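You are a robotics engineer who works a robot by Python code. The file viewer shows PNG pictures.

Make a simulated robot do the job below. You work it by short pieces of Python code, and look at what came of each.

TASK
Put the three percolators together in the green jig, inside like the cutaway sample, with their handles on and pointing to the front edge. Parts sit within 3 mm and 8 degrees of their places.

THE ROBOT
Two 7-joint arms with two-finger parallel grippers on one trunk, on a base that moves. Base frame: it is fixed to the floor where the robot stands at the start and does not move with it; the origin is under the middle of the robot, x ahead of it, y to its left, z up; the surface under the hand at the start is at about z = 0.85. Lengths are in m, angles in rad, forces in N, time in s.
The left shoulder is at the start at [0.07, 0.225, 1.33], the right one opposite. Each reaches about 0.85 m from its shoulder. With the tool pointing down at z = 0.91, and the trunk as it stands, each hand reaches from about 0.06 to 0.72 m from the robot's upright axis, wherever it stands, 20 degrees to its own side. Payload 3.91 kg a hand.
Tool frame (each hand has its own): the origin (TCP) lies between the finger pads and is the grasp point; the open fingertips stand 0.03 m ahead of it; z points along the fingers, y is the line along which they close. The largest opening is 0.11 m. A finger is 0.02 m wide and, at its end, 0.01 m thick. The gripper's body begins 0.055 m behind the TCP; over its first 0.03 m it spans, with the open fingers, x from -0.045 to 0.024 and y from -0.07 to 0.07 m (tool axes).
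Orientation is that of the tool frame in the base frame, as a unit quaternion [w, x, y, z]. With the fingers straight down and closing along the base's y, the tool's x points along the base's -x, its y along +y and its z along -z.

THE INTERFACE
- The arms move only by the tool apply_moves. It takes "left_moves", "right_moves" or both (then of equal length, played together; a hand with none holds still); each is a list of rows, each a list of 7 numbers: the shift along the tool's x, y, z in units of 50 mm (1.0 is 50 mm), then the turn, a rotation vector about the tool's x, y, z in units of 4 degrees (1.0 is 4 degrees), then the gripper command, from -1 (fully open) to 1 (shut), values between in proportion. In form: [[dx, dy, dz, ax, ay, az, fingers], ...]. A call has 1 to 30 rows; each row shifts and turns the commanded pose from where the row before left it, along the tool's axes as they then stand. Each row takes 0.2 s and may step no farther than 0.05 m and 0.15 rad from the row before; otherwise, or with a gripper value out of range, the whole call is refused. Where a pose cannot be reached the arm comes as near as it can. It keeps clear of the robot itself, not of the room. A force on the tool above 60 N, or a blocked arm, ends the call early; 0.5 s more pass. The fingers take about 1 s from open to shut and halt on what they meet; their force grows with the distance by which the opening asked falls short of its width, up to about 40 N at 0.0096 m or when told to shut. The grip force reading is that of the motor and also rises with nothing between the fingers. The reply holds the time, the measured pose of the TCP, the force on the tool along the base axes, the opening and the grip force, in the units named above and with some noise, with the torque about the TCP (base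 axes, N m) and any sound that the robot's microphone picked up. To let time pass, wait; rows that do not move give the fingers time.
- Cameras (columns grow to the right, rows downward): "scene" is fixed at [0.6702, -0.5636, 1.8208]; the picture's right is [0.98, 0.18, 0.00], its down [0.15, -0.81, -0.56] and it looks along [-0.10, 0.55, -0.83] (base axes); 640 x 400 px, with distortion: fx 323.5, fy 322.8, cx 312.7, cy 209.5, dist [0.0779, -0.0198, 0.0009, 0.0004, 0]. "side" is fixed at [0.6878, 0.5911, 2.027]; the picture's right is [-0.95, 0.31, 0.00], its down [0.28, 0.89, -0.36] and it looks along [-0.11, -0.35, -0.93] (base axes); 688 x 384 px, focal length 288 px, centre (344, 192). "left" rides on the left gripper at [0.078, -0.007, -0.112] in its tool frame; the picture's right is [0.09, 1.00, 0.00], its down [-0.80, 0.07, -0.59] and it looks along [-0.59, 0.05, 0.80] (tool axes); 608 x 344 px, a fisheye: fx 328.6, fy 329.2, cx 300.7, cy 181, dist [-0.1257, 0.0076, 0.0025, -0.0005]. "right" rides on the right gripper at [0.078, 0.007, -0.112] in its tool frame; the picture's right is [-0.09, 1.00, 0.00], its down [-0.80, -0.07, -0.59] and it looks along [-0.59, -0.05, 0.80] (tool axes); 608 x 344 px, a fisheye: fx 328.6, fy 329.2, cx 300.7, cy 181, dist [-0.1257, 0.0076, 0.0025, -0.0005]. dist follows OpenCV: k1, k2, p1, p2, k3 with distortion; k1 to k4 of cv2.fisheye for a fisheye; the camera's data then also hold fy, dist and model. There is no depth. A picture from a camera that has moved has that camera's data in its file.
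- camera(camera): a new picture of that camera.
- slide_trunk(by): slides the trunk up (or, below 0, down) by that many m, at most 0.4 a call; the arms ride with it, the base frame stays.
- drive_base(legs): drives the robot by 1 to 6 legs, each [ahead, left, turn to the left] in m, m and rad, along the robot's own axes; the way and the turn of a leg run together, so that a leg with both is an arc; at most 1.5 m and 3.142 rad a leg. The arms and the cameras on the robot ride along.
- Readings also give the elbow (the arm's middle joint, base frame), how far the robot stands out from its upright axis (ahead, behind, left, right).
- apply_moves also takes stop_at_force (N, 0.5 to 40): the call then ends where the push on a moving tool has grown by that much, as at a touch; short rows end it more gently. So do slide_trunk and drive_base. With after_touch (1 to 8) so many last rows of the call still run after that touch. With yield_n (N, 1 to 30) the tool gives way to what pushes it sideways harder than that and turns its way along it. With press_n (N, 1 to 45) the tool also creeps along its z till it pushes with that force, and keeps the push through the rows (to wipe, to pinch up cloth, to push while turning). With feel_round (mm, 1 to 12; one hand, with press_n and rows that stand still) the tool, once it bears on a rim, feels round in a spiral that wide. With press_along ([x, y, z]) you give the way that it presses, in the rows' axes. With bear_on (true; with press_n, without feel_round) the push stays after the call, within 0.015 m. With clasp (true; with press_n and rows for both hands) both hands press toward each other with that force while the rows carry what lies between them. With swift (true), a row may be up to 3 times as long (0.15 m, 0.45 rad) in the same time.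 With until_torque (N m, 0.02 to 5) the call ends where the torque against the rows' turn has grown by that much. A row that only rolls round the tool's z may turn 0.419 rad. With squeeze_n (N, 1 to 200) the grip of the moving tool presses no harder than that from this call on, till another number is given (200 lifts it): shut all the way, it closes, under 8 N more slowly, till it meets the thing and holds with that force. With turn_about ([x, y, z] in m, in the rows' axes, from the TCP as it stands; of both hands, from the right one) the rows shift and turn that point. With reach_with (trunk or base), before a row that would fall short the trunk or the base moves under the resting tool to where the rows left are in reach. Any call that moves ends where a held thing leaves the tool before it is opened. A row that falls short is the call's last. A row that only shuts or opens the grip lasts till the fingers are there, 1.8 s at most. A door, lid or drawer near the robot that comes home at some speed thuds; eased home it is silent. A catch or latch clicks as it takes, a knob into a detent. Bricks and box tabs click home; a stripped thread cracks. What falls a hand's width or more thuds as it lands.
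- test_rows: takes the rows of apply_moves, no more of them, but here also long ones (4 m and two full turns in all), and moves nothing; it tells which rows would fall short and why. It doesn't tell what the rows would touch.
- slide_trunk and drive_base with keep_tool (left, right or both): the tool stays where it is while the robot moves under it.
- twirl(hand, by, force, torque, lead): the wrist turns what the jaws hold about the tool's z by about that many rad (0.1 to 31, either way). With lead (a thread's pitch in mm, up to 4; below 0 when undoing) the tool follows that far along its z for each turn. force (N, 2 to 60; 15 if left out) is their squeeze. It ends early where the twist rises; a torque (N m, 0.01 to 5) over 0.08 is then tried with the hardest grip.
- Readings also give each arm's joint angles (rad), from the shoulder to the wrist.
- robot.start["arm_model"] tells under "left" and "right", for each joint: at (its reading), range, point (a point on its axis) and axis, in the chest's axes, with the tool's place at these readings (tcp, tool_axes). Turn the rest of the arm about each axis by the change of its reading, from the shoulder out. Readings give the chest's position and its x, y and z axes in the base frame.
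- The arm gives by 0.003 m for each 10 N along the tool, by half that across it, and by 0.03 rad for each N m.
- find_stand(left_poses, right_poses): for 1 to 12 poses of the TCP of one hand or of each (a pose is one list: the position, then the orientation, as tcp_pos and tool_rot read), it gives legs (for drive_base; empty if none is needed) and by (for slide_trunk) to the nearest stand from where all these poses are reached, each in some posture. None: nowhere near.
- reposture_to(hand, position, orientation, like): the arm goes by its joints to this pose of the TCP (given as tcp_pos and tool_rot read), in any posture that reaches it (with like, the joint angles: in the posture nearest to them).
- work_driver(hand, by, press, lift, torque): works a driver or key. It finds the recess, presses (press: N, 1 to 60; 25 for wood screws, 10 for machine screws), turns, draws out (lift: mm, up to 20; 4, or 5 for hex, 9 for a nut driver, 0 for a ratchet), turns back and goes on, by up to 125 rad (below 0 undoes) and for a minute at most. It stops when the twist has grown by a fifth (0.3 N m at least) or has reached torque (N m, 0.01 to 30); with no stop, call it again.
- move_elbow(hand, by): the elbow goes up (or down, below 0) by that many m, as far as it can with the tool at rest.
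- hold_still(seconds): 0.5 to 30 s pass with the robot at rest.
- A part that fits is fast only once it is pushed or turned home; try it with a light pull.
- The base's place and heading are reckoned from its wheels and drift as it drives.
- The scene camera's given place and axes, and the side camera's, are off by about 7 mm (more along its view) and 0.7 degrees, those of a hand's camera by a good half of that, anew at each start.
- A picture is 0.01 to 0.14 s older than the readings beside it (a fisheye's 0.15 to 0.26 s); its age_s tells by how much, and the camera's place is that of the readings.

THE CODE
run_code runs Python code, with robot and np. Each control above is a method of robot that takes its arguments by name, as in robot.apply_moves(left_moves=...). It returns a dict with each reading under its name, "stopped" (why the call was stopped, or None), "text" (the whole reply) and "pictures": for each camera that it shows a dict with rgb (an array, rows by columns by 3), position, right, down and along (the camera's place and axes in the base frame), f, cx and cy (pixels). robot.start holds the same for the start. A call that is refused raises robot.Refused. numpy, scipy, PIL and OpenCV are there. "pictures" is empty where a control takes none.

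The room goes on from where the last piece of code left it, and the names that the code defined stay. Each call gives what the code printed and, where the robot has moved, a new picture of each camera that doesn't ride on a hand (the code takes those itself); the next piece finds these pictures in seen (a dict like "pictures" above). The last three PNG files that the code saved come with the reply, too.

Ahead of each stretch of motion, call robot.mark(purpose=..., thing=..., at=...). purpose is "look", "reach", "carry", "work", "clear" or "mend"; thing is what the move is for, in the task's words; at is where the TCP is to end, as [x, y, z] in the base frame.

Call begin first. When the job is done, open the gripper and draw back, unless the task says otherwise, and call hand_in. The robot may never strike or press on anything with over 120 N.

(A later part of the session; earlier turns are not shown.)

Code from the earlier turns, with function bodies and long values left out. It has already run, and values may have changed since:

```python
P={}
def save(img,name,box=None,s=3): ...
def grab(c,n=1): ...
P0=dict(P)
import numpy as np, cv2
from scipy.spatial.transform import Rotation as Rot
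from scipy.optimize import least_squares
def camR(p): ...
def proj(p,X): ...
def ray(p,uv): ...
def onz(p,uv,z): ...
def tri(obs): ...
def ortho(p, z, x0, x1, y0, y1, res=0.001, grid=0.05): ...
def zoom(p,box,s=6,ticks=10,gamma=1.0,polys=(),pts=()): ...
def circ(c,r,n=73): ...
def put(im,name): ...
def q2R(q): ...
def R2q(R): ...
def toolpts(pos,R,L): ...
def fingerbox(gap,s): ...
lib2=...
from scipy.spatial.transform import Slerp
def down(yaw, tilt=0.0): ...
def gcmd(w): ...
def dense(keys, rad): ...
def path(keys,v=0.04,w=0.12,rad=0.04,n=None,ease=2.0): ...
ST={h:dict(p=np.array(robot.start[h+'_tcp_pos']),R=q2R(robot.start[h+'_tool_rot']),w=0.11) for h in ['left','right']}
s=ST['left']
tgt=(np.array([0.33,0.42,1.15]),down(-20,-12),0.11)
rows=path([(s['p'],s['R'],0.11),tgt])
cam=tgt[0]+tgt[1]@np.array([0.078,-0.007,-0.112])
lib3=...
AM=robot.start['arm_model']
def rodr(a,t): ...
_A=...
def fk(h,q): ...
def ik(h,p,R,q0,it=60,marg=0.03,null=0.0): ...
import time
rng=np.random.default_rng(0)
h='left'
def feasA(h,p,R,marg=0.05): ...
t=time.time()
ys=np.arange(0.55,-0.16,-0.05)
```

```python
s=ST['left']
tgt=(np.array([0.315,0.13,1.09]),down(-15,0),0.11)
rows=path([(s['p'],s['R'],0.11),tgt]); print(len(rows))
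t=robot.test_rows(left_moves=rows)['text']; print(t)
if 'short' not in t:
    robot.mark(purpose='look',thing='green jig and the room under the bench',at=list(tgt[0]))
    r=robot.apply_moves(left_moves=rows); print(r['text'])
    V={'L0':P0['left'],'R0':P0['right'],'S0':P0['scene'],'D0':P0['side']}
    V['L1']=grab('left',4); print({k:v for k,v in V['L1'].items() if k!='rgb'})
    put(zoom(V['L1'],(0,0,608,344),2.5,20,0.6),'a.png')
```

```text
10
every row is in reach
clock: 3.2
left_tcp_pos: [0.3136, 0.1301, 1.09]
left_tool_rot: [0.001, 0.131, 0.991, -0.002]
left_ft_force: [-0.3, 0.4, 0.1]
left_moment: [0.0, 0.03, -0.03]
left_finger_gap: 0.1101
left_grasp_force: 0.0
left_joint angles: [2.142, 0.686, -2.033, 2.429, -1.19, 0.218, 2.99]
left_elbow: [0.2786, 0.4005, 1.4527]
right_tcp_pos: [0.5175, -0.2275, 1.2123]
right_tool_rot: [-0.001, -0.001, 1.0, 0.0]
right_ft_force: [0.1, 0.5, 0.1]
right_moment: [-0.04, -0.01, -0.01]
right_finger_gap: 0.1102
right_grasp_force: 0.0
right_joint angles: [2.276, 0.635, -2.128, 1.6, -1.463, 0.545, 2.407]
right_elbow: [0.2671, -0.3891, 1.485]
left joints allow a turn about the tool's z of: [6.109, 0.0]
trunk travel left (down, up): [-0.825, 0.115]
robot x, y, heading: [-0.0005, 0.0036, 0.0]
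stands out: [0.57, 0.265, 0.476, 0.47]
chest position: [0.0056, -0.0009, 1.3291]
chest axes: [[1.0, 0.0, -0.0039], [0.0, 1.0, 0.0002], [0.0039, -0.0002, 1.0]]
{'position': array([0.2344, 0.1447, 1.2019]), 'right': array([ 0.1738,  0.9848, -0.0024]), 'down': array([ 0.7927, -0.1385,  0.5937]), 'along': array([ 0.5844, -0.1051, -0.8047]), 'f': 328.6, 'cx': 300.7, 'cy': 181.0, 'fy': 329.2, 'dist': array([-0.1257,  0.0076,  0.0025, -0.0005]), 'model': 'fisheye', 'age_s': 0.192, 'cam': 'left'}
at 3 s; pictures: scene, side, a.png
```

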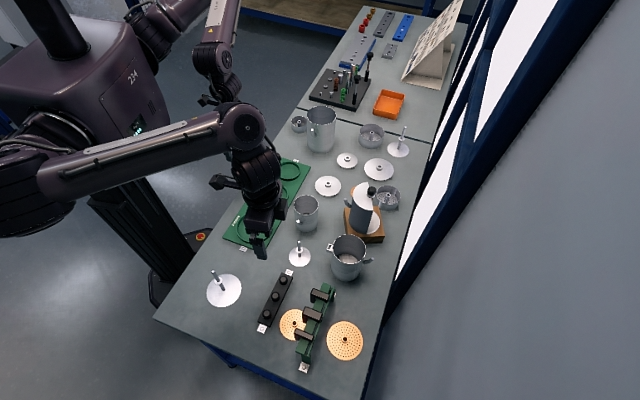

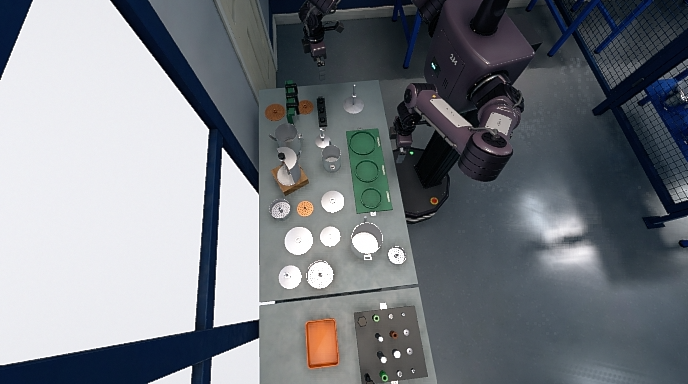

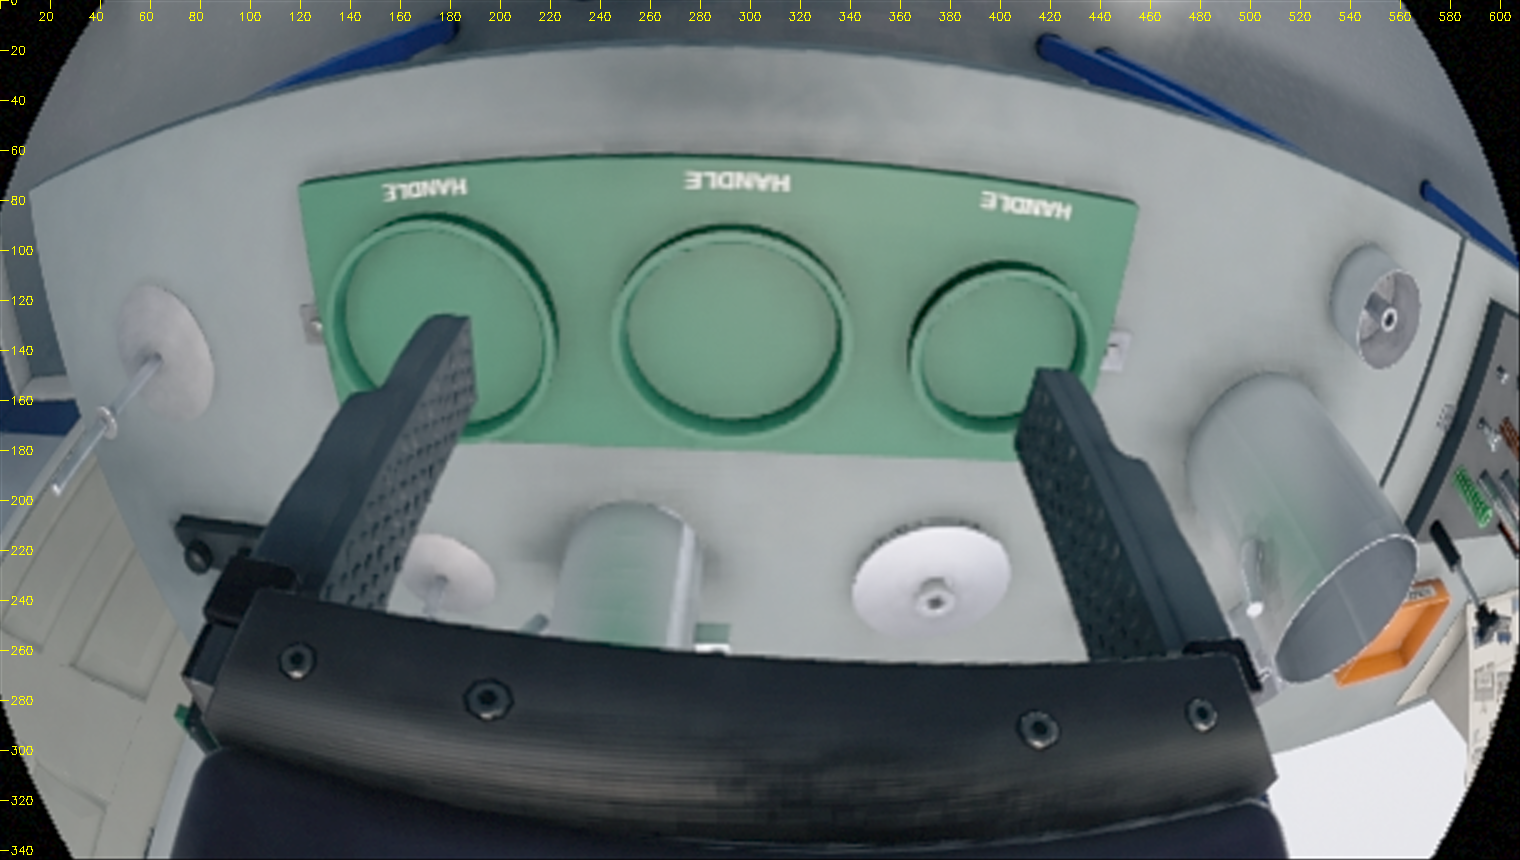

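```python
r1=r
V['R1']=grab('right',4); V['D1']=grab('side',6); V['S1']=grab('scene',6)
def camtool(p,rd,h):
    Rt=q2R(rd[h+'_tool_rot']); return Rt.T@(p['position']-np.array(rd[h+'_tcp_pos'])), camR(p)@Rt
for k,rd,h in [('L0',robot.start,'left'),('L1',r1,'left'),('R0',robot.start,'right'),('R1',r1,'right')]:
    t,Rr=camtool(V[k],rd,h); print(k,V[k]['position'],np.round(t,4),np.round(Rr,4).tolist())
print(r1['left_tool_rot'],r1['left_tcp_pos'])
lib4 = r'''
from scipy.ndimage import map_coordinates, gaussian_filter1d
def sample(img,uv):
    return np.stack([map_coordinates(img[...,k].astype(np.float32),[uv[...,1],uv[...,0]],order=3 if False else 1,mode='nearest') for k in range(3)],-1)
def edges(p,W,w,mode='grad',sig=0.6):
    uv=proj(p,W); t=np.gradient(uv,axis=0); t/=np.linalg.norm(t,axis=1)[:,None]+1e-12
    n=np.stack([t[:,1],-t[:,0]],1)
    if np.sum(n*(uv-uv.mean(0)))<0: n=-n
    s=np.arange(-w-2,w+2.01,0.125); S=uv[:,None]+s[None,:,None]*n[:,None]
    I=sample(p['rgb'],S)
    if mode in('ridge','valley'):
        G=-gaussian_filter1d(I.mean(-1),sig*8*1.3,axis=1,order=2)*64
        if mode=='valley': G=-G
    else:
        D=gaussian_filter1d(I,sig*8,axis=1,order=1)*8
        G={'grad':np.linalg.norm(D,axis=-1)/1.73,'bright':-D.mean(-1),'dark':D.mean(-1),'orange':-(D[...,0]-D[...,2])}[mode]
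    G=G.copy(); G[:,np.abs(s)>w]=-1e9
    j=G.argmax(1); g=G[np.arange(len(j)),j]; ok=(np.abs(s[j])<w-0.1)
    E=uv+s[j][:,None]*n; H,Wd=p['rgb'].shape[:2]
    ok&=(E[:,0]>2)&(E[:,0]<Wd-3)&(E[:,1]>2)&(E[:,1]<H-3)
    return E,g,ok
def cres(p,E,c,r):
    X=onz(p,E,c[2]); d=X[:,:2]-c[:2]; rr=np.linalg.norm(d,axis=1); u=np.c_[d/rr[:,None],np.zeros(len(rr))]
    Q=c+u*r; a=proj(p,Q); b=proj(p,Q+u*1e-4)-a; tt=proj(p,Q+np.c_[-u[:,1],u[:,0],u[:,2]]*1e-4)-a
    n=np.stack([tt[:,1],-tt[:,0]],1); n/=np.linalg.norm(n,axis=1)[:,None]; n*=np.sign(np.sum(n*b,1))[:,None]
    return np.sum((E-a)*n,1)
def fitc(p,c,r,ws=(4,2.5,1.5),mode='grad',arcs=None,gmin=3,fix_r=False,free_z=False,N=120):
    c=np.array(c,float)
    for w in ws:
        W=circ(c,r,N+1); E,g,ok=edges(p,W,w,mode); ok&=g>gmin; ok[-1]=False
        if arcs is not None:
            a=np.linspace(0,360,N+1); ok&=np.any([((a-a0)%360)<=(a1-a0) for a0,a1 in arcs],0)
        E=E[ok]
        if len(E)<10: return None
        def un(x): return np.array([x[0],x[1],x[3] if free_z else c[2]]),(r if fix_r else x[2])
        o=least_squares(lambda x:cres(p,E,*un(x)),[c[0],c[1],r,c[2]],loss='cauchy',f_scale=max(0.3,w/6),x_scale=0.001)
        c,r=un(o.x)
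    e=cres(p,E,c,r); inl=np.abs(e)<0.7
    return dict(c=c,r=r,E=E[inl],rms=float(np.sqrt(np.mean(e[inl]**2))),frac=inl.sum()/N)
def showfits(items,name,size=260,cols=6,gamma=0.8):
    ims=[]
    for lab,p,f in items:
        uv=proj(p,circ(f['c'],f['r'])); m=(uv.max(0)+uv.min(0))/2; hs=(uv.max(0)-uv.min(0)).max()/2*1.15+4; s=size/(2*hs)
        im=zoom(p,(m[0]-hs,m[1]-hs,m[0]+hs+2/s,m[1]+hs+2/s),s,0,gamma,[circ(f['c'],f['r'])])[:size,:size].copy()
        for e in f.get('E',[]): cv2.circle(im,tuple(np.round((e-m+hs)*s).astype(int)),1,(0,255,0),-1)
        cv2.putText(im,lab,(2,12),0,0.45,(255,255,0),1); ims.append(im)
    while len(ims)%cols: ims.append(np.zeros_like(ims[0]))
    put(np.vstack([np.hstack(ims[i:i+cols]) for i in range(0,len(ims),cols)]),name)
'''
open('lib4.py','w').write(lib4); exec(lib4)
o2w=lambda c,r:np.array([0.95-0.0008*r,0.6-0.0008*c,0.85])
G0={'S1':dict(stemM=(196,139),lidL=(346,225),lidS=(317,385),lidM=(496,456),sprL=(1171,289),sprM=(1151,475),stemS=(885,511),stemL=(1075,768)),
'D1':dict(stemM=(217,112),lidL=(379,198),lidS=(350,358),lidM=(530,427),sprS=(537,274),sprL=(1197,258),sprM=(1177,444),stemS=(910,482),stemL=(1100,735)),
'L0':dict(stemM=(198,115),lidL=(358,200),lidS=(326,363),lidM=(509,437),sprS=(519,286)),
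'R0':dict(stemS=(885,497),sprM=(1157,459),sprL=(1180,270),lidM=(500,440),lidS=(320,365),lidL=(350,200),sprS=(510,285),stemM=(195,115)),
'L1':dict(lidM=(509,437),stemS=(885,497),stemL=(1075,750))}
R0g=dict(stemM=0.045,lidL=0.059,lidS=0.043,lidM=0.051,sprS=0.036,sprM=0.044,sprL=0.052,stemS=0.037,stemL=0.053)
items=[];F={}
for k,d in G0.items():
    for n,cr in d.items():
        f=fitc(V[k],o2w(*cr),R0g[n],ws=(5,3,1.5) if k[0] in 'LR' else (2.5,1.5),mode='orange' if n[:3]=='spr' else 'bright')
        if f: F[k,n]=f; items.append((k+n,V[k],f)); print(k,n,np.round(f['c'],4),round(f['r'],4),round(f['rms'],2),round(f['frac'],2))
showfits(items,'a.png',200,7)
```

```text
L0 [0.4679 0.2394 1.3077] [ 0.0795 -0.0055 -0.1121] [[0.0847, 0.9964, 0.0005], [-0.8015, 0.0684, -0.594], [-0.5919, 0.0499, 0.8044]]
L1 [0.2344 0.1447 1.2019] [ 0.08   -0.0069 -0.1121] [[0.088, 0.9961, -0.0015], [-0.8029, 0.0701, -0.592], [-0.5896, 0.0533, 0.806]]
R0 [ 0.4395 -0.22    1.3242] [ 0.0783  0.0078 -0.1117] [[-0.0913, 0.9958, 0.0002], [-0.8013, -0.0733, -0.5937], [-0.5912, -0.0544, 0.8047]]
R1 [ 0.4394 -0.2199  1.3241] [ 0.0783  0.0078 -0.1116] [[-0.0912, 0.9958, -0.0], [-0.8007, -0.0733, -0.5945], [-0.5921, -0.0542, 0.8041]]
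[0.001, 0.131, 0.991, -0.002] [0.3136, 0.1301, 1.09]
S1 stemM [0.8389 0.4436 0.85  ] 0.0439 0.15 0.98
S1 lidL [0.7696 0.3234 0.85  ] 0.0577 0.14 1.0
S1 lidS [0.6405 0.3464 0.85  ] 0.0412 0.12 1.0
S1 lidM [0.5853 0.2038 0.85  ] 0.0497 0.11 1.0
S1 sprL [ 0.7179 -0.3369  0.85  ] 0.0519 0.15 1.0
S1 sprM [ 0.5715 -0.321   0.85  ] 0.0448 0.15 0.64
S1 stemS [ 0.5406 -0.1077  0.85  ] 0.0362 0.16 0.97
S1 stemL [ 0.3351 -0.2599  0.85  ] 0.0526 0.15 0.96
D1 stemM [0.8601 0.4272 0.85  ] 0.0448 0.19 1.0
D1 lidL [0.7915 0.297  0.85  ] 0.0584 0.17 1.0
D1 lidS [0.663  0.3198 0.85  ] 0.0421 0.22 1.0
D1 lidM [0.608  0.1763 0.85  ] 0.05 0.21 1.0
D1 sprS [0.7308 0.1711 0.85  ] 0.0351 0.08 1.0
D1 sprL [ 0.7428 -0.3578  0.85  ] 0.0505 0.1 1.0
D1 sprM [ 0.5951 -0.3423  0.85  ] 0.0424 0.12 0.75
D1 stemS [ 0.5676 -0.1234  0.85  ] 0.0318 0.25 0.72
D1 stemL [ 0.3606 -0.2749  0.85  ] 0.0468 0.32 0.67
L0 stemM [0.8577 0.4416 0.85  ] 0.0446 0.22 0.8
L0 lidL [0.7902 0.3139 0.85  ] 0.0588 0.21 1.0
L0 lidS [0.6591 0.3395 0.85  ] 0.0428 0.2 1.0
L0 lidM [0.6005 0.1931 0.85  ] 0.0508 0.17 1.0
L0 sprS [0.7215 0.185  0.85  ] 0.0353 0.08 1.0
R0 stemS [ 0.5525 -0.108   0.85  ] 0.037 0.19 0.95
R0 sprM [ 0.5825 -0.3258  0.85  ] 0.0435 0.13 0.99
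R0 sprL [ 0.7331 -0.3423  0.85  ] 0.0512 0.1 0.52
R0 lidM [0.6027 0.2119 0.85  ] 0.0512 0.13 1.0
R0 lidS [0.6604 0.3603 0.85  ] 0.0427 0.18 0.82
R0 lidL [0.7935 0.3361 0.85  ] 0.0594 0.16 0.83
R0 sprS [0.7248 0.1976 0.85  ] 0.0358 0.1 1.0
R0 stemM [0.8601 0.4601 0.85  ] 0.0448 0.14 0.97
L1 lidM [0.6124 0.1925 0.85  ] 0.0511 0.22 0.8
L1 stemS [ 0.5534 -0.114   0.85  ] 0.0327 0.34 0.44
L1 stemL [ 0.3458 -0.2704  0.85  ] 0.0523 0.2 0.47
at 3 s; pictures: a.png
```

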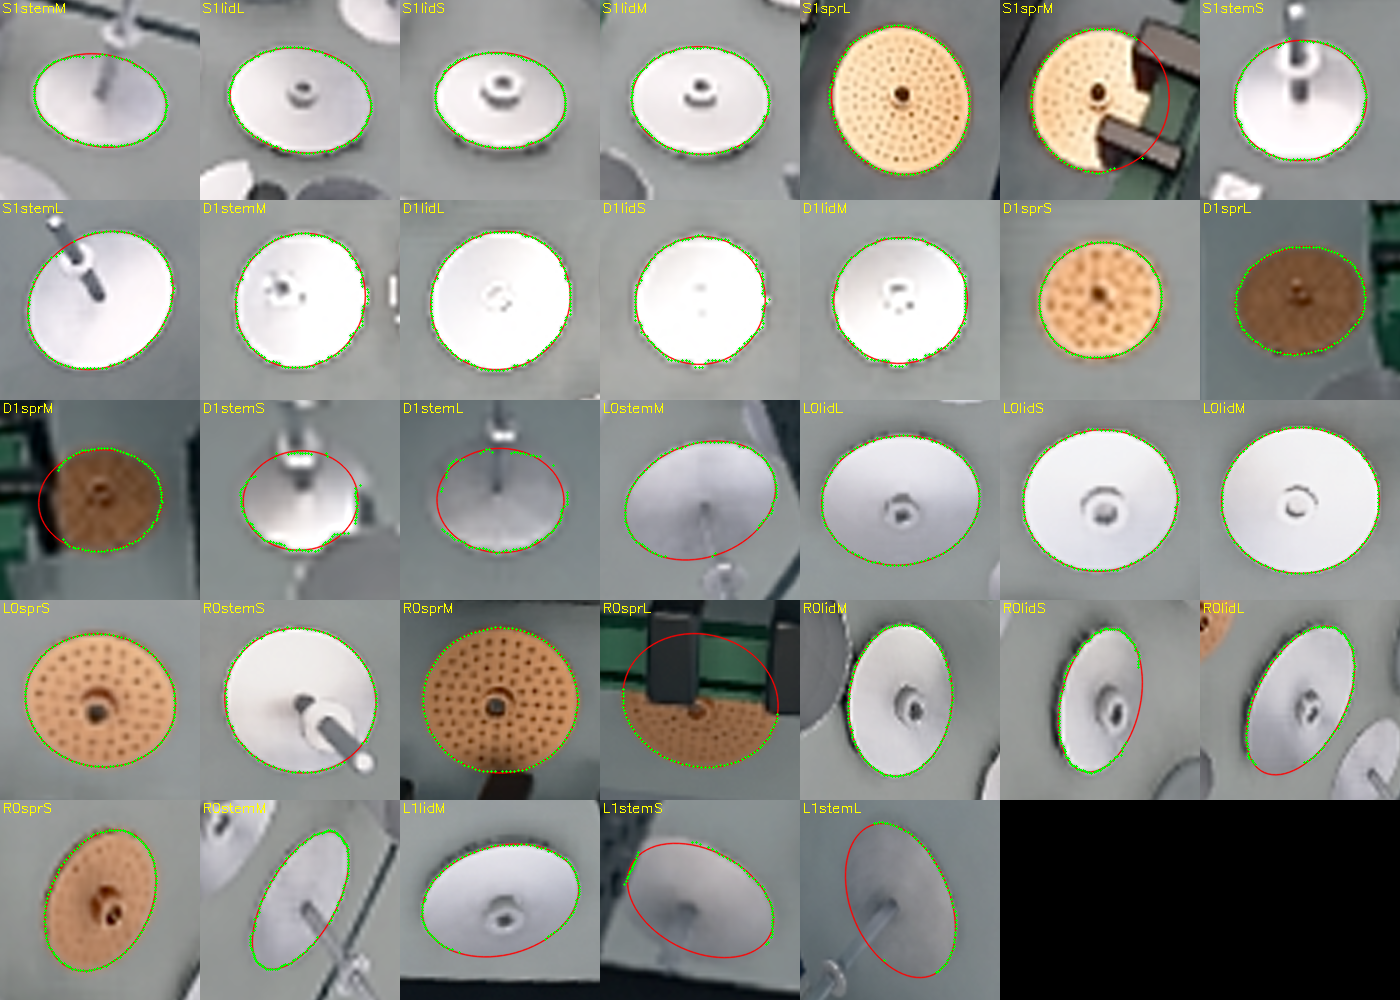

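```python
put(zoom(V['L1'],(110,50,470,200),4.4,10,0.7),'a.png')
put(np.hstack([zoom(V['D1'],(335,115,415,275),8,10,0.8),zoom(V['S1'],(215,100,345,260),8,10,0.8)]),'b.png')
ims=[]
for k in ['L1','R1']:
    ims.append(np.hstack([zoom(V[k],(100,240,220,300),6.5,10,0.5),zoom(V[k],(395,240,515,300),6.5,10,0.5)]))
ims.append(np.hstack([zoom(V['L1'],(160,115,210,175),7.8,10,0.6),zoom(V['L1'],(395,135,445,195),7.8,10,0.6),zoom(V['R1'],(160,125,210,185),7.8,10,0.6),zoom(V['R1'],(400,110,450,170),7.8,10,0.6)]))
put(np.vstack(ims),'c.png')
```

```text
at 3 s; pictures: a.png, b.png, c.png
```

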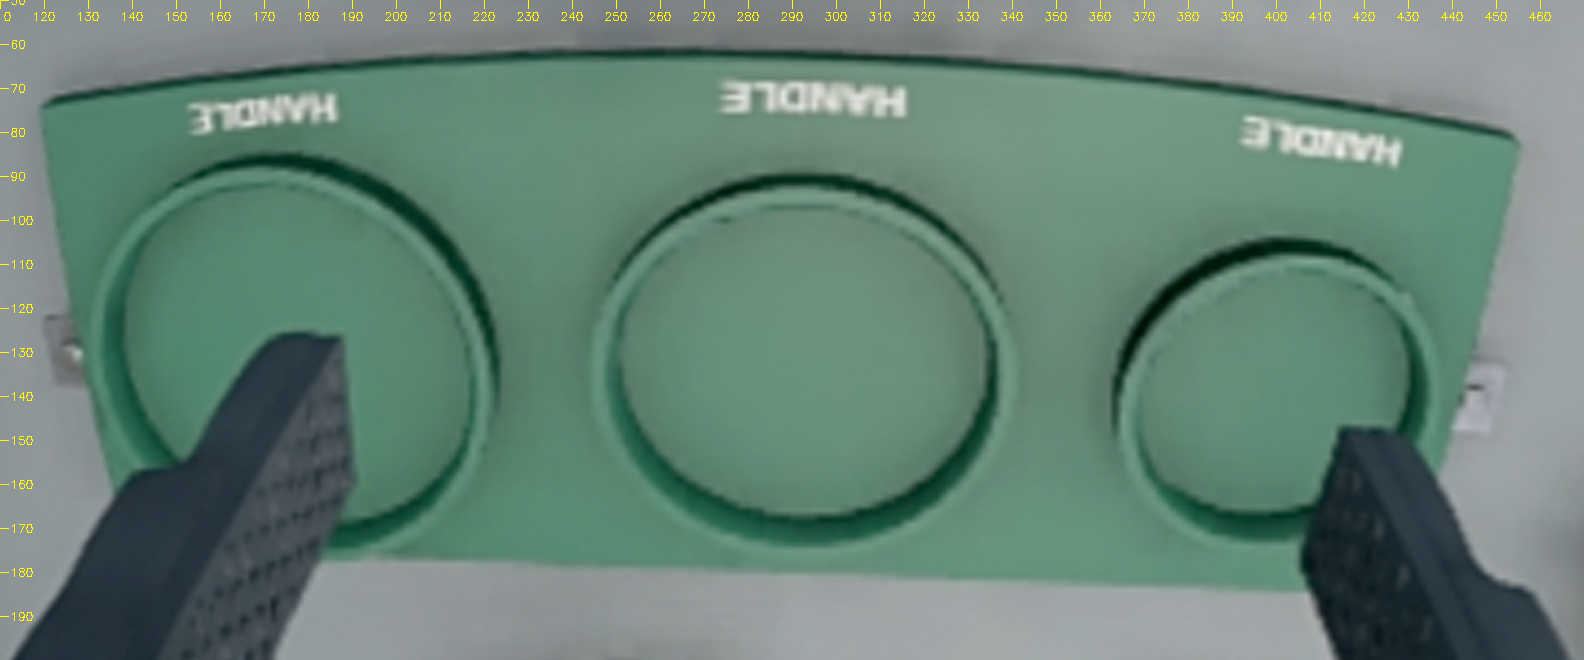

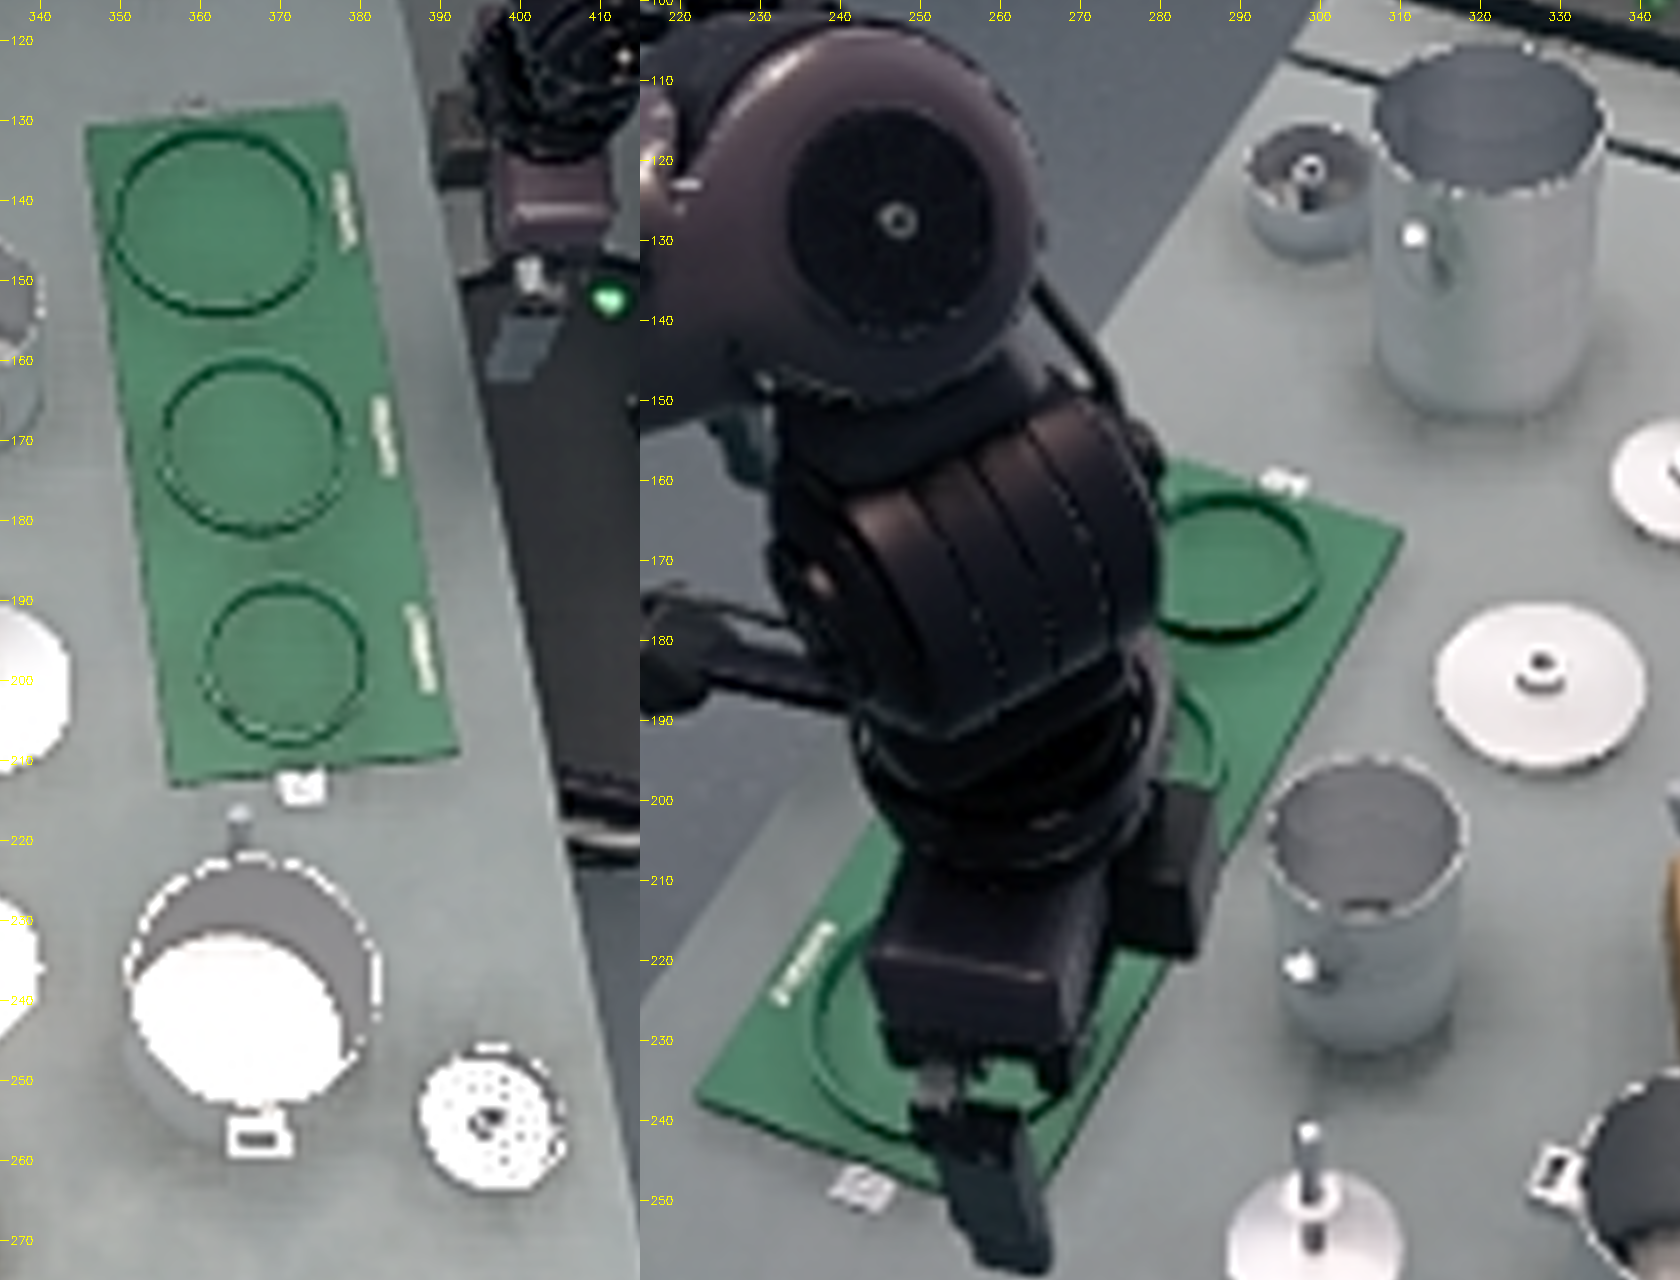

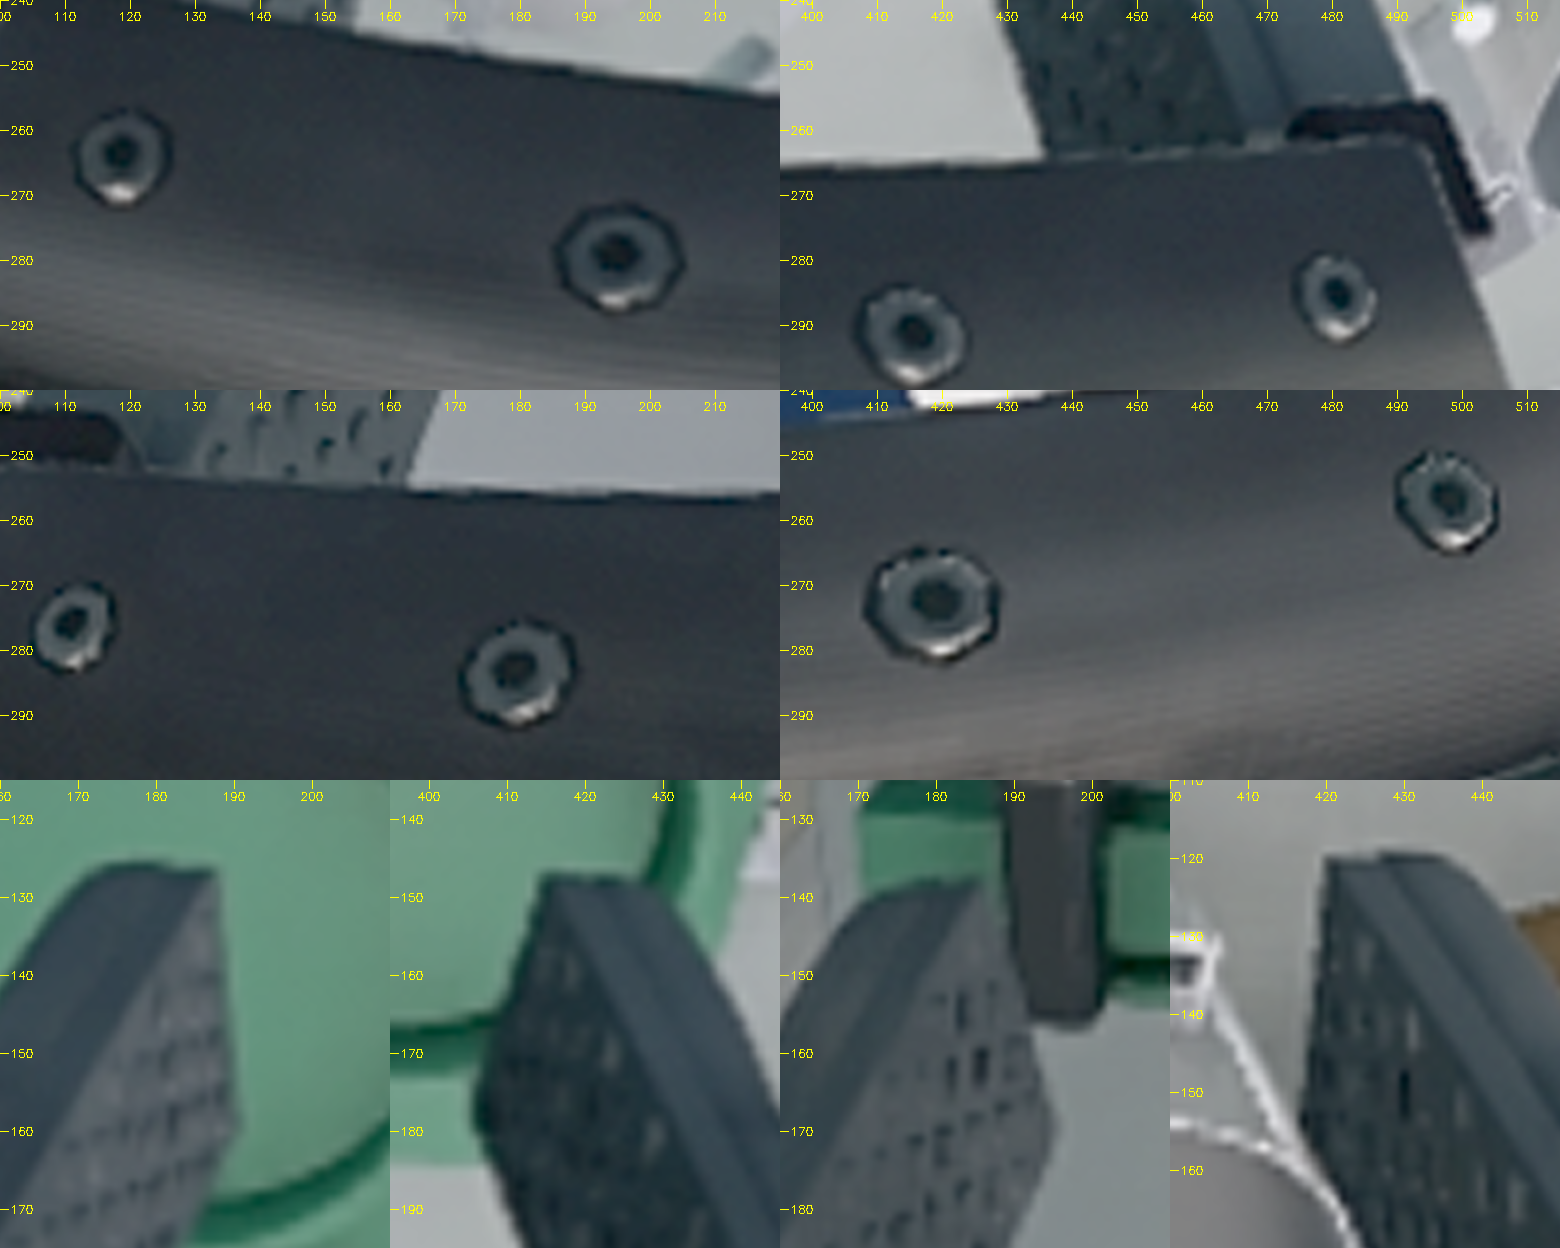

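```python
lib5 = r'''
def nominal(h):
    sg=1 if h=='left' else -1
    a=np.radians(36.45); b=np.radians(5.0)*sg
    Rn=np.array([[np.sin(b),np.cos(b),0],[-np.cos(a)*np.cos(b),np.cos(a)*np.sin(b),-np.sin(a)],[-np.sin(a)*np.cos(b),np.sin(a)*np.sin(b),np.cos(a)]])
    return np.array([0.0783,-0.0073*sg,-0.1119]),Rn
def toolof(p):
    t,Rn=nominal(p['cam']); Rt=camR(p).T@Rn
    return np.asarray(p['position'])-Rt@t,Rt
def standT(s):
    R=Rot.from_euler('z',s[2]).as_matrix(); c=np.array([0.5,0.1,0]); return R,c-R@c+np.array([s[0],s[1],0])
def corr(p,par=None):
    par=par or PAR
    d=par['cam',p['cam']]; R=camR(p); pos=np.asarray(p['position'],float)+R.T@d[:3]; R=Rot.from_rotvec(d[3:]).as_matrix()@R
    if ('view',p.get('id')) in par:
        e=par['view',p['id']]; pos=pos+e[:3]; R=R@Rot.from_rotvec(e[3:]).as_matrix()
    if p['cam'] in('left','right') and ('stand',p.get('stand',0)) in par:
        Rs,ts=standT(par['stand',p.get('stand',0)]); pos=Rs@pos+ts; R=R@Rs.T
    q=dict(p); q.update(position=pos,right=R[0],down=R[1],along=R[2]); return q
def toolcam(h,par=None):
    par=par or PAR
    t,Rn=nominal(h); d=par['cam',h]; R=Rot.from_rotvec(d[3:]).as_matrix()@Rn
    q=dict(P0[h]); q.update(position=t+Rn.T@d[:3],right=R[0],down=R[1],along=R[2]); return q
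def objpos(n,par):
    o=par['obj',n]
    if n in GRP: return np.array([o[0],o[1],par['h','table'][0]+par['h',GRP[n]][0]])
    return o[:3]
def resid(par,detail=False):
    out=[];lab=[]; cams={}
    byv={}
    for (k,n),o in OBS.items(): byv.setdefault(k,[]).append((n,o))
    for k,L in byv.items():
        c=corr(V[k],par); X=np.array([objpos(n,par) for n,o in L]); uv=proj(c,X); dist=np.linalg.norm(X-c['position'],axis=1)
        for i,(n,o) in enumerate(L):
            e=list((uv[i]-o['uv'])/o['s'])
            if o.get('ar'): e.append((par['obj',n][3]/dist[i]-o['ar'])*c['f']/o.get('sr',0.4))
            out+=e; lab.append((k,n,np.round(np.array(e)*o['s'],2)))
    tc={h:toolcam(h,par) for h in('left','right')}
    for h,fn,uv,s in TOBS:
        e=(proj(tc[h],fn(par))-uv)/s; out+=list(e); lab.append((h,'tool',np.round(e*s,2)))
    for fn in EXTRA: out+=list(np.atleast_1d(fn(par)))
    nd=len(out)
    for k,(m,s) in PRI.items(): out+=list((par[k]-m)/s)
    if detail: return lab
    out=np.array(out); x=out[:nd]; out[:nd]=np.sign(x)*np.sqrt(2*4*(np.sqrt(1+x*x/4)-1))
    return out
def addpar(k,m,s): PAR[k]=np.array(m,float); PRI[k]=(np.array(m,float),np.array(s,float)*np.ones(len(m)))
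def addobj(n,X,r=0.01,grp=None):
    if ('obj',n) not in PAR: addpar(('obj',n),list(X)+[r],[0.2,0.2,0.2,0.05])
    if grp: GRP[n]=grp
def addfit(k,n,f,cam,s=0.3,sr=0.4,grp=None):
    addobj(n,f['c'],f['r'],grp); OBS[k,n]=dict(uv=proj(cam,f['c']),ar=f['r']/np.linalg.norm(f['c']-cam['position']),s=s,sr=sr)
def addpt(n,d,s=0.5,grp=None,z=0.86):
    if ('obj',n) not in PAR:
        X=tri([(corr(V[k]),uv) for k,uv in d.items()])[0] if len(d)>1 else onz(corr(V[list(d)[0]]),list(d.values())[0],z)
        addobj(n,X,0.01,grp)
    for k,uv in d.items(): OBS[k,n]=dict(uv=np.array(uv,float),s=s)
def solve(only=None,it=5):
    global COV
    keys=[k for k in PAR if only is None or only(k)]; sz=np.cumsum([0]+[len(PAR[k]) for k in keys])
    def un(x):
        par=dict(PAR); par.update({k:x[sz[i]:sz[i+1]] for i,k in enumerate(keys)}); return par
    x=np.concatenate([PAR[k] for k in keys]); f=resid(un(x))
    for i in range(it):
        J=np.zeros((len(f),len(x)))
        for j in range(len(x)):
            y=x.copy(); y[j]+=1e-6; J[:,j]=(resid(un(y))-f)/1e-6
        dx=np.linalg.lstsq(J,-f,rcond=None)[0]; a=1.
        while a>0.05:
            g=resid(un(x+a*dx))
            if g@g<=f@f: break
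            a/=2
        x=x+a*dx; done=(f@f-g@g)<0.05; f=g
        if done: break
    PAR.update(un(x)); sd=np.sqrt(np.diag(np.linalg.inv(J.T@J))); COV={k:sd[sz[i]:sz[i+1]] for i,k in enumerate(keys)}
    print('chi2',round(f@f,1),'n',len(f),'par',len(x))
def report(kinds=('cam','h','tool','stand'),thr=0.8):
    for k in PAR:
        if k[0] in kinds: print(k,np.round((np.r_[objpos(k[1],PAR),PAR[k][3]] if k[0]=='obj' else PAR[k])*1000,1),'+-',np.round(COV[k]*1000,1) if k in COV else '')
    for l in resid(PAR,True):
        if np.abs(l[2]).max()>thr: print('  res',l)
'''
open('lib5.py','w').write(lib5); exec(lib5)
PAR={};PRI={};OBS={};GRP={};TOBS=[];EXTRA=[]
for k in V: V[k]['id']=k; V[k]['stand']=0
RD={'L0':robot.start,'R0':robot.start,'L1':r1}
for h in ['left','right']: addpar(('cam',h),[0]*6,[.004,.004,.007,.007,.007,.007])
for h in ['scene','side']: addpar(('cam',h),[0]*6,[.008,.008,.015,.012,.012,.012])
addpar(('h','table'),[0.85],[0.01])
for g,m,s in [('spr',0.001,0.0005),('stem',0.002,0.002),('lid',0.008,0.005),('jig',0.005,0.003)]: addpar(('h',g),[m],[s])
for (k,n),f in F.items():
    if (k,n) in [('D1','stemS'),('D1','stemL'),('L1','stemS'),('L1','stemL'),('S1','sprM'),('D1','sprM')]: continue
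    addfit(k,n,f,V[k],s=0.25 if f['frac']>0.9 else 0.6,grp=n[:-1])
addpt('jigFR',dict(L1=(119.5,74.1),D1=(377.6,127.9),S1=(221.9,236.8)),0.5,'jig')
addpt('jigFL',dict(L1=(455.5,82.5),D1=(392.4,208.6)),0.5,'jig')
addpt('jigBL',dict(S1=(310.6,166.4),D1=(356.1,212.9),L0=(327.5,15.5),R0=(556.3,56)),0.7,'jig')
addpt('spoutL',dict(D1=(365,216.9),S1=(311.75,129.5),L1=(501.6,243.5),L0=(397.3,36.5)),0.5)
addpt('tubeS',dict(S1=(298.6,121.25),L1=(555.3,127.6)),0.5)
addpar(('tool','fing'),[0.0,0.01,0.0,0.03],[0.0007,0.0007,0.001,0.002])  # x centre, half width, y offset, tip z
addpar(('tool','screw'),[0.024,0.055,0.028,-0.06,0.0,0.0],[0.02,0.02,0.02,0.02,0.0005,0.002])
def fpt(sx,sy,gap): return lambda par:np.array([par['tool','fing'][0]+sx*par['tool','fing'][1],sy*(gap/2+par['tool','fing'][2]),par['tool','fing'][3]])
def spt(i): return lambda par:np.array([par['tool','screw'][0],[-1,-1,1,1][i]*par['tool','screw'][[1,2,2,1][i]]+par['tool','screw'][4],par['tool','screw'][3]+par['tool','screw'][5]*[1,0,0,1][i]])
for h,L in dict(left=[(187.8,126.4),(191,159.6),(414.4,146.9),(405.3,177.3)],right=[(185.5,137.3),(195.8,169.6),(419.7,119.7),(416.7,155)]).items():
    for (sx,sy),uv,s in zip([(1,-1),(-1,-1),(1,1),(-1,1)],L,[0.5,1,0.5,1]): TOBS.append((h,fpt(sx,sy,0.11),np.array(uv),s))
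for h,L in dict(left=[(118.6,263.5),(195.2,279.2),(415.5,290.9),(480.7,285.2)],right=[(111.1,275.7),(179.4,283.1),(418.7,272.3),(497.8,256.6)]).items():
    for i,uv in enumerate(L): TOBS.append((h,spt(i),np.array(uv),0.4))
for k in ['L0','L1','R0']: addpar(('view',k),[0]*6,[.0004]*3+[.0007]*3)
t=time.time(); solve(it=8); report(('cam','h','tool','obj','view')); print(time.time()-t)
```

```text
chi2 31.7 n 256 par 113
('cam', 'left') [ 0.  -6.3  3.2  5.1 -1.8 12.9] +- [0.4 1.2 2.4 3.5 2.4 1.2]
('cam', 'right') [-1.1 -2.4  8.6 -2.1  1.6  3.3] +- [0.4 1.2 2.3 3.4 1.9 1.1]
('cam', 'scene') [ 4.7  4.9 -4.9  0.3 -4.4  2.7] +- [4.6 5.2 3.6 4.4 4.  2.7]
('cam', 'side') [ 5.9  4.9 -6.1  3.7 -7.9 -2.1] +- [5.7 5.2 4.4 4.1 4.6 2.6]
('h', 'table') [849.7] +- [2.8]
('h', 'spr') [1.] +- [0.5]
('h', 'stem') [0.9] +- [1.1]
('h', 'lid') [8.] +- [1.]
('h', 'jig') [8.7] +- [1.5]
('obj', 'stemM') [850.  440.8 850.6  44. ] +- [  2.5   1.6 200.    0.6]
('obj', 'lidL') [780.2 312.7 857.7  57.3] +- [  2.3   1.2 200.    0.5]
('obj', 'lidS') [652.  335.9 857.7  41.4] +- [  2.    1.1 200.    0.5]
('obj', 'lidM') [597.  193.2 857.7  49.3] +- [  1.9   0.8 200.    0.4]
('obj', 'sprL') [ 728.8 -341.9  850.7   50.6] +- [  2.3   1.4 200.    0.6]
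('obj', 'stemS') [ 551.6 -112.9  850.6   36.2] +- [  1.8   0.7 200.    0.6]
('obj', 'stemL') [ 346.4 -265.4  850.6   52.5] +- [  2.2   1.5 200.    1.3]
('obj', 'sprS') [719.  185.7 850.7  34.9] +- [  2.1   1.  200.    0.5]
('obj', 'sprM') [ 581.5 -326.3  850.7   42.7] +- [  1.9   1.  200.    0.6]
('obj', 'jigFR') [280.8 -93.8 858.4  10. ] +- [  1.8   1.3 200.   50. ]
('obj', 'jigFL') [363.6 307.  858.4  10. ] +- [  1.7   1.2 200.   50. ]
('obj', 'jigBL') [514.8 277.2 858.4  10. ] +- [  2.    1.1 200.   50. ]
('obj', 'spoutL') [509.1 337.4 990.9  10. ] +- [ 1.6  0.8  2.6 50. ]
('obj', 'tubeS') [422.4 494.8 883.1  10. ] +- [ 2.4  3.6  3.9 50. ]
('tool', 'fing') [-0.2  9.6  0.8 27.9] +- [0.7 0.2 0.8 1.8]
('tool', 'screw') [ 21.2  47.2  25.9 -64.9   0.1   0. ] +- [1.6 1.3 0.7 2.2 0.2 0.1]
('view', 'L0') [ 0.2  0.   0.1 -0.   0.3 -0.1] +- [0.4 0.4 0.4 0.7 0.7 0.7]
('view', 'L1') [ 0.1 -0.1  0.   0.   0.1  0. ] +- [0.4 0.4 0.4 0.7 0.7 0.7]
('view', 'R0') [-0.2  0.  -0.1  0.  -0.3 -0.2] +- [0.4 0.4 0.4 0.7 0.7 0.7]
3.1689469814300537
at 3 s; pictures: none, as the robot has not moved
```

```python
C=lambda k:corr(V[k])
def multi(n,guess,r,mode='ridge',ws=(3,2,1.5),items=None,add=True,X=None,arcs={},s=0.35,grp=None):
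    if X is None: X,e=tri([(C(k),uv) for k,uv in guess.items()]); print(n,np.round(X,4),e)
    for k in guess:
        c=C(k); m=mode[k] if isinstance(mode,dict) else mode
        f=fitc(c,X,r,ws=ws if k[0] in 'LR' else (2,1.5),mode=m,arcs=arcs.get(k),gmin=2)
        if f is None: print('  ',k,'none'); continue
        print('  ',k,np.round(f['c'],4),round(f['r'],4),round(f['rms'],2),round(f['frac'],2))
        if items is not None: items.append((k+n,c,f))
        if add and f['frac']>0.5: addfit(k,n,f,c,s=s if f['frac']>0.8 else 2*s,grp=grp)
items=[]
multi('potL',dict(S1=(321,115),D1=(366.7,237.5),L0=(457,72),L1=(539,243)),0.056,items=items)
multi('potM',dict(S1=(349.5,249),R0=(392,182),L0=(64,160)),0.048,items=items)
multi('potS',dict(S1=(305.9,204.8),R0=(490,72),L0=(122,53)),0.04,items=items)
solve(); report(('obj',))
showfits(items,'a.png',330,5)
put(ortho(C('L1'),0.8585,0.27,0.53,-0.14,0.33,0.0003,0.02),'b.png')
put(np.hstack([zoom(V['L0'],(90,0,190,90),8,10,0.7),zoom(V['R0'],(430,20,530,110),8,10,0.7)]),'c.png')
```

```text
potL [0.5299 0.414  0.9956] [array([-0.1,  0.6]), array([-0., -0.]), array([ 1.9, -0. ]), array([-0.2,  0.9])]
   S1 [0.5284 0.4204 0.9956] 0.0581 0.32 0.91
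   D1 [0.5287 0.4124 0.9956] 0.0554 0.25 0.92
   L0 [0.5313 0.4174 0.9956] 0.0567 0.21 0.98
   L1 [0.5369 0.421  0.9956] 0.0576 0.3 0.98
potM [ 0.7058 -0.122   0.9737] [array([-0.3,  0.2]), array([0.4, 0.8]), array([ 0.2, -0.1])]
   S1 [ 0.7036 -0.1183  0.9737] 0.0484 0.29 0.88
   R0 [ 0.7083 -0.1214  0.9737] 0.0485 0.28 0.78
   L0 [ 0.7076 -0.1286  0.9737] 0.0495 0.35 0.93
potS [0.5484 0.0221 0.955 ] [array([0. , 0.2]), array([0.5, 0. ]), array([-0., -0.])]
   S1 [0.5464 0.0254 0.955 ] 0.041 0.23 0.98
   R0 [0.5493 0.0242 0.955 ] 0.0404 0.23 0.95
   L0 [0.5485 0.0172 0.955 ] 0.0408 0.26 0.95
chi2 37.9 n 298 par 125
('obj', 'stemM') [850.5 441.5 850.   44.1] +- [  2.4   1.5 200.    0.6]
('obj', 'lidL') [780.5 313.2 857.3  57.3] +- [  2.2   1.1 200.    0.5]
('obj', 'lidS') [652.2 336.4 857.3  41.4] +- [  1.9   1.  200.    0.5]
('obj', 'lidM') [597.2 193.5 857.3  49.4] +- [  1.8   0.8 200.    0.4]
('obj', 'sprL') [ 729.1 -342.2  850.2   50.6] +- [  2.2   1.3 200.    0.6]
('obj', 'stemS') [ 551.7 -112.8  850.    36.3] +- [  1.8   0.7 200.    0.6]
('obj', 'stemL') [ 346.6 -265.5  850.    52.5] +- [  2.2   1.4 200.    1.3]
('obj', 'sprS') [719.3 186.  850.2  35. ] +- [  2.    0.9 200.    0.5]
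('obj', 'sprM') [ 581.6 -326.5  850.2   42.7] +- [  1.8   1.  200.    0.6]
('obj', 'jigFR') [281.  -93.9 858.1  10. ] +- [  1.7   1.3 200.   50. ]
('obj', 'jigFL') [363.8 307.4 858.1  10. ] +- [  1.7   1.2 200.   50. ]
('obj', 'jigBL') [514.9 277.5 858.1  10. ] +- [  1.9   1.1 200.   50. ]
('obj', 'spoutL') [509.1 337.6 991.   10. ] +- [ 1.6  0.8  2.5 50. ]
('obj', 'tubeS') [422.5 495.5 883.   10. ] +- [ 2.3  3.5  3.9 50. ]
('obj', 'potL') [ 530.   414.9 1000.4   56.1] +- [1.6 0.9 2.5 0.4]
('obj', 'potM') [ 704.  -122.4  979.    48.1] +- [1.8 1.  2.6 0.4]
('obj', 'potS') [547.6  20.8 960.2  40.1] +- [1.6 0.7 2.5 0.4]
at 3 s; pictures: a.png, b.png, c.png
```

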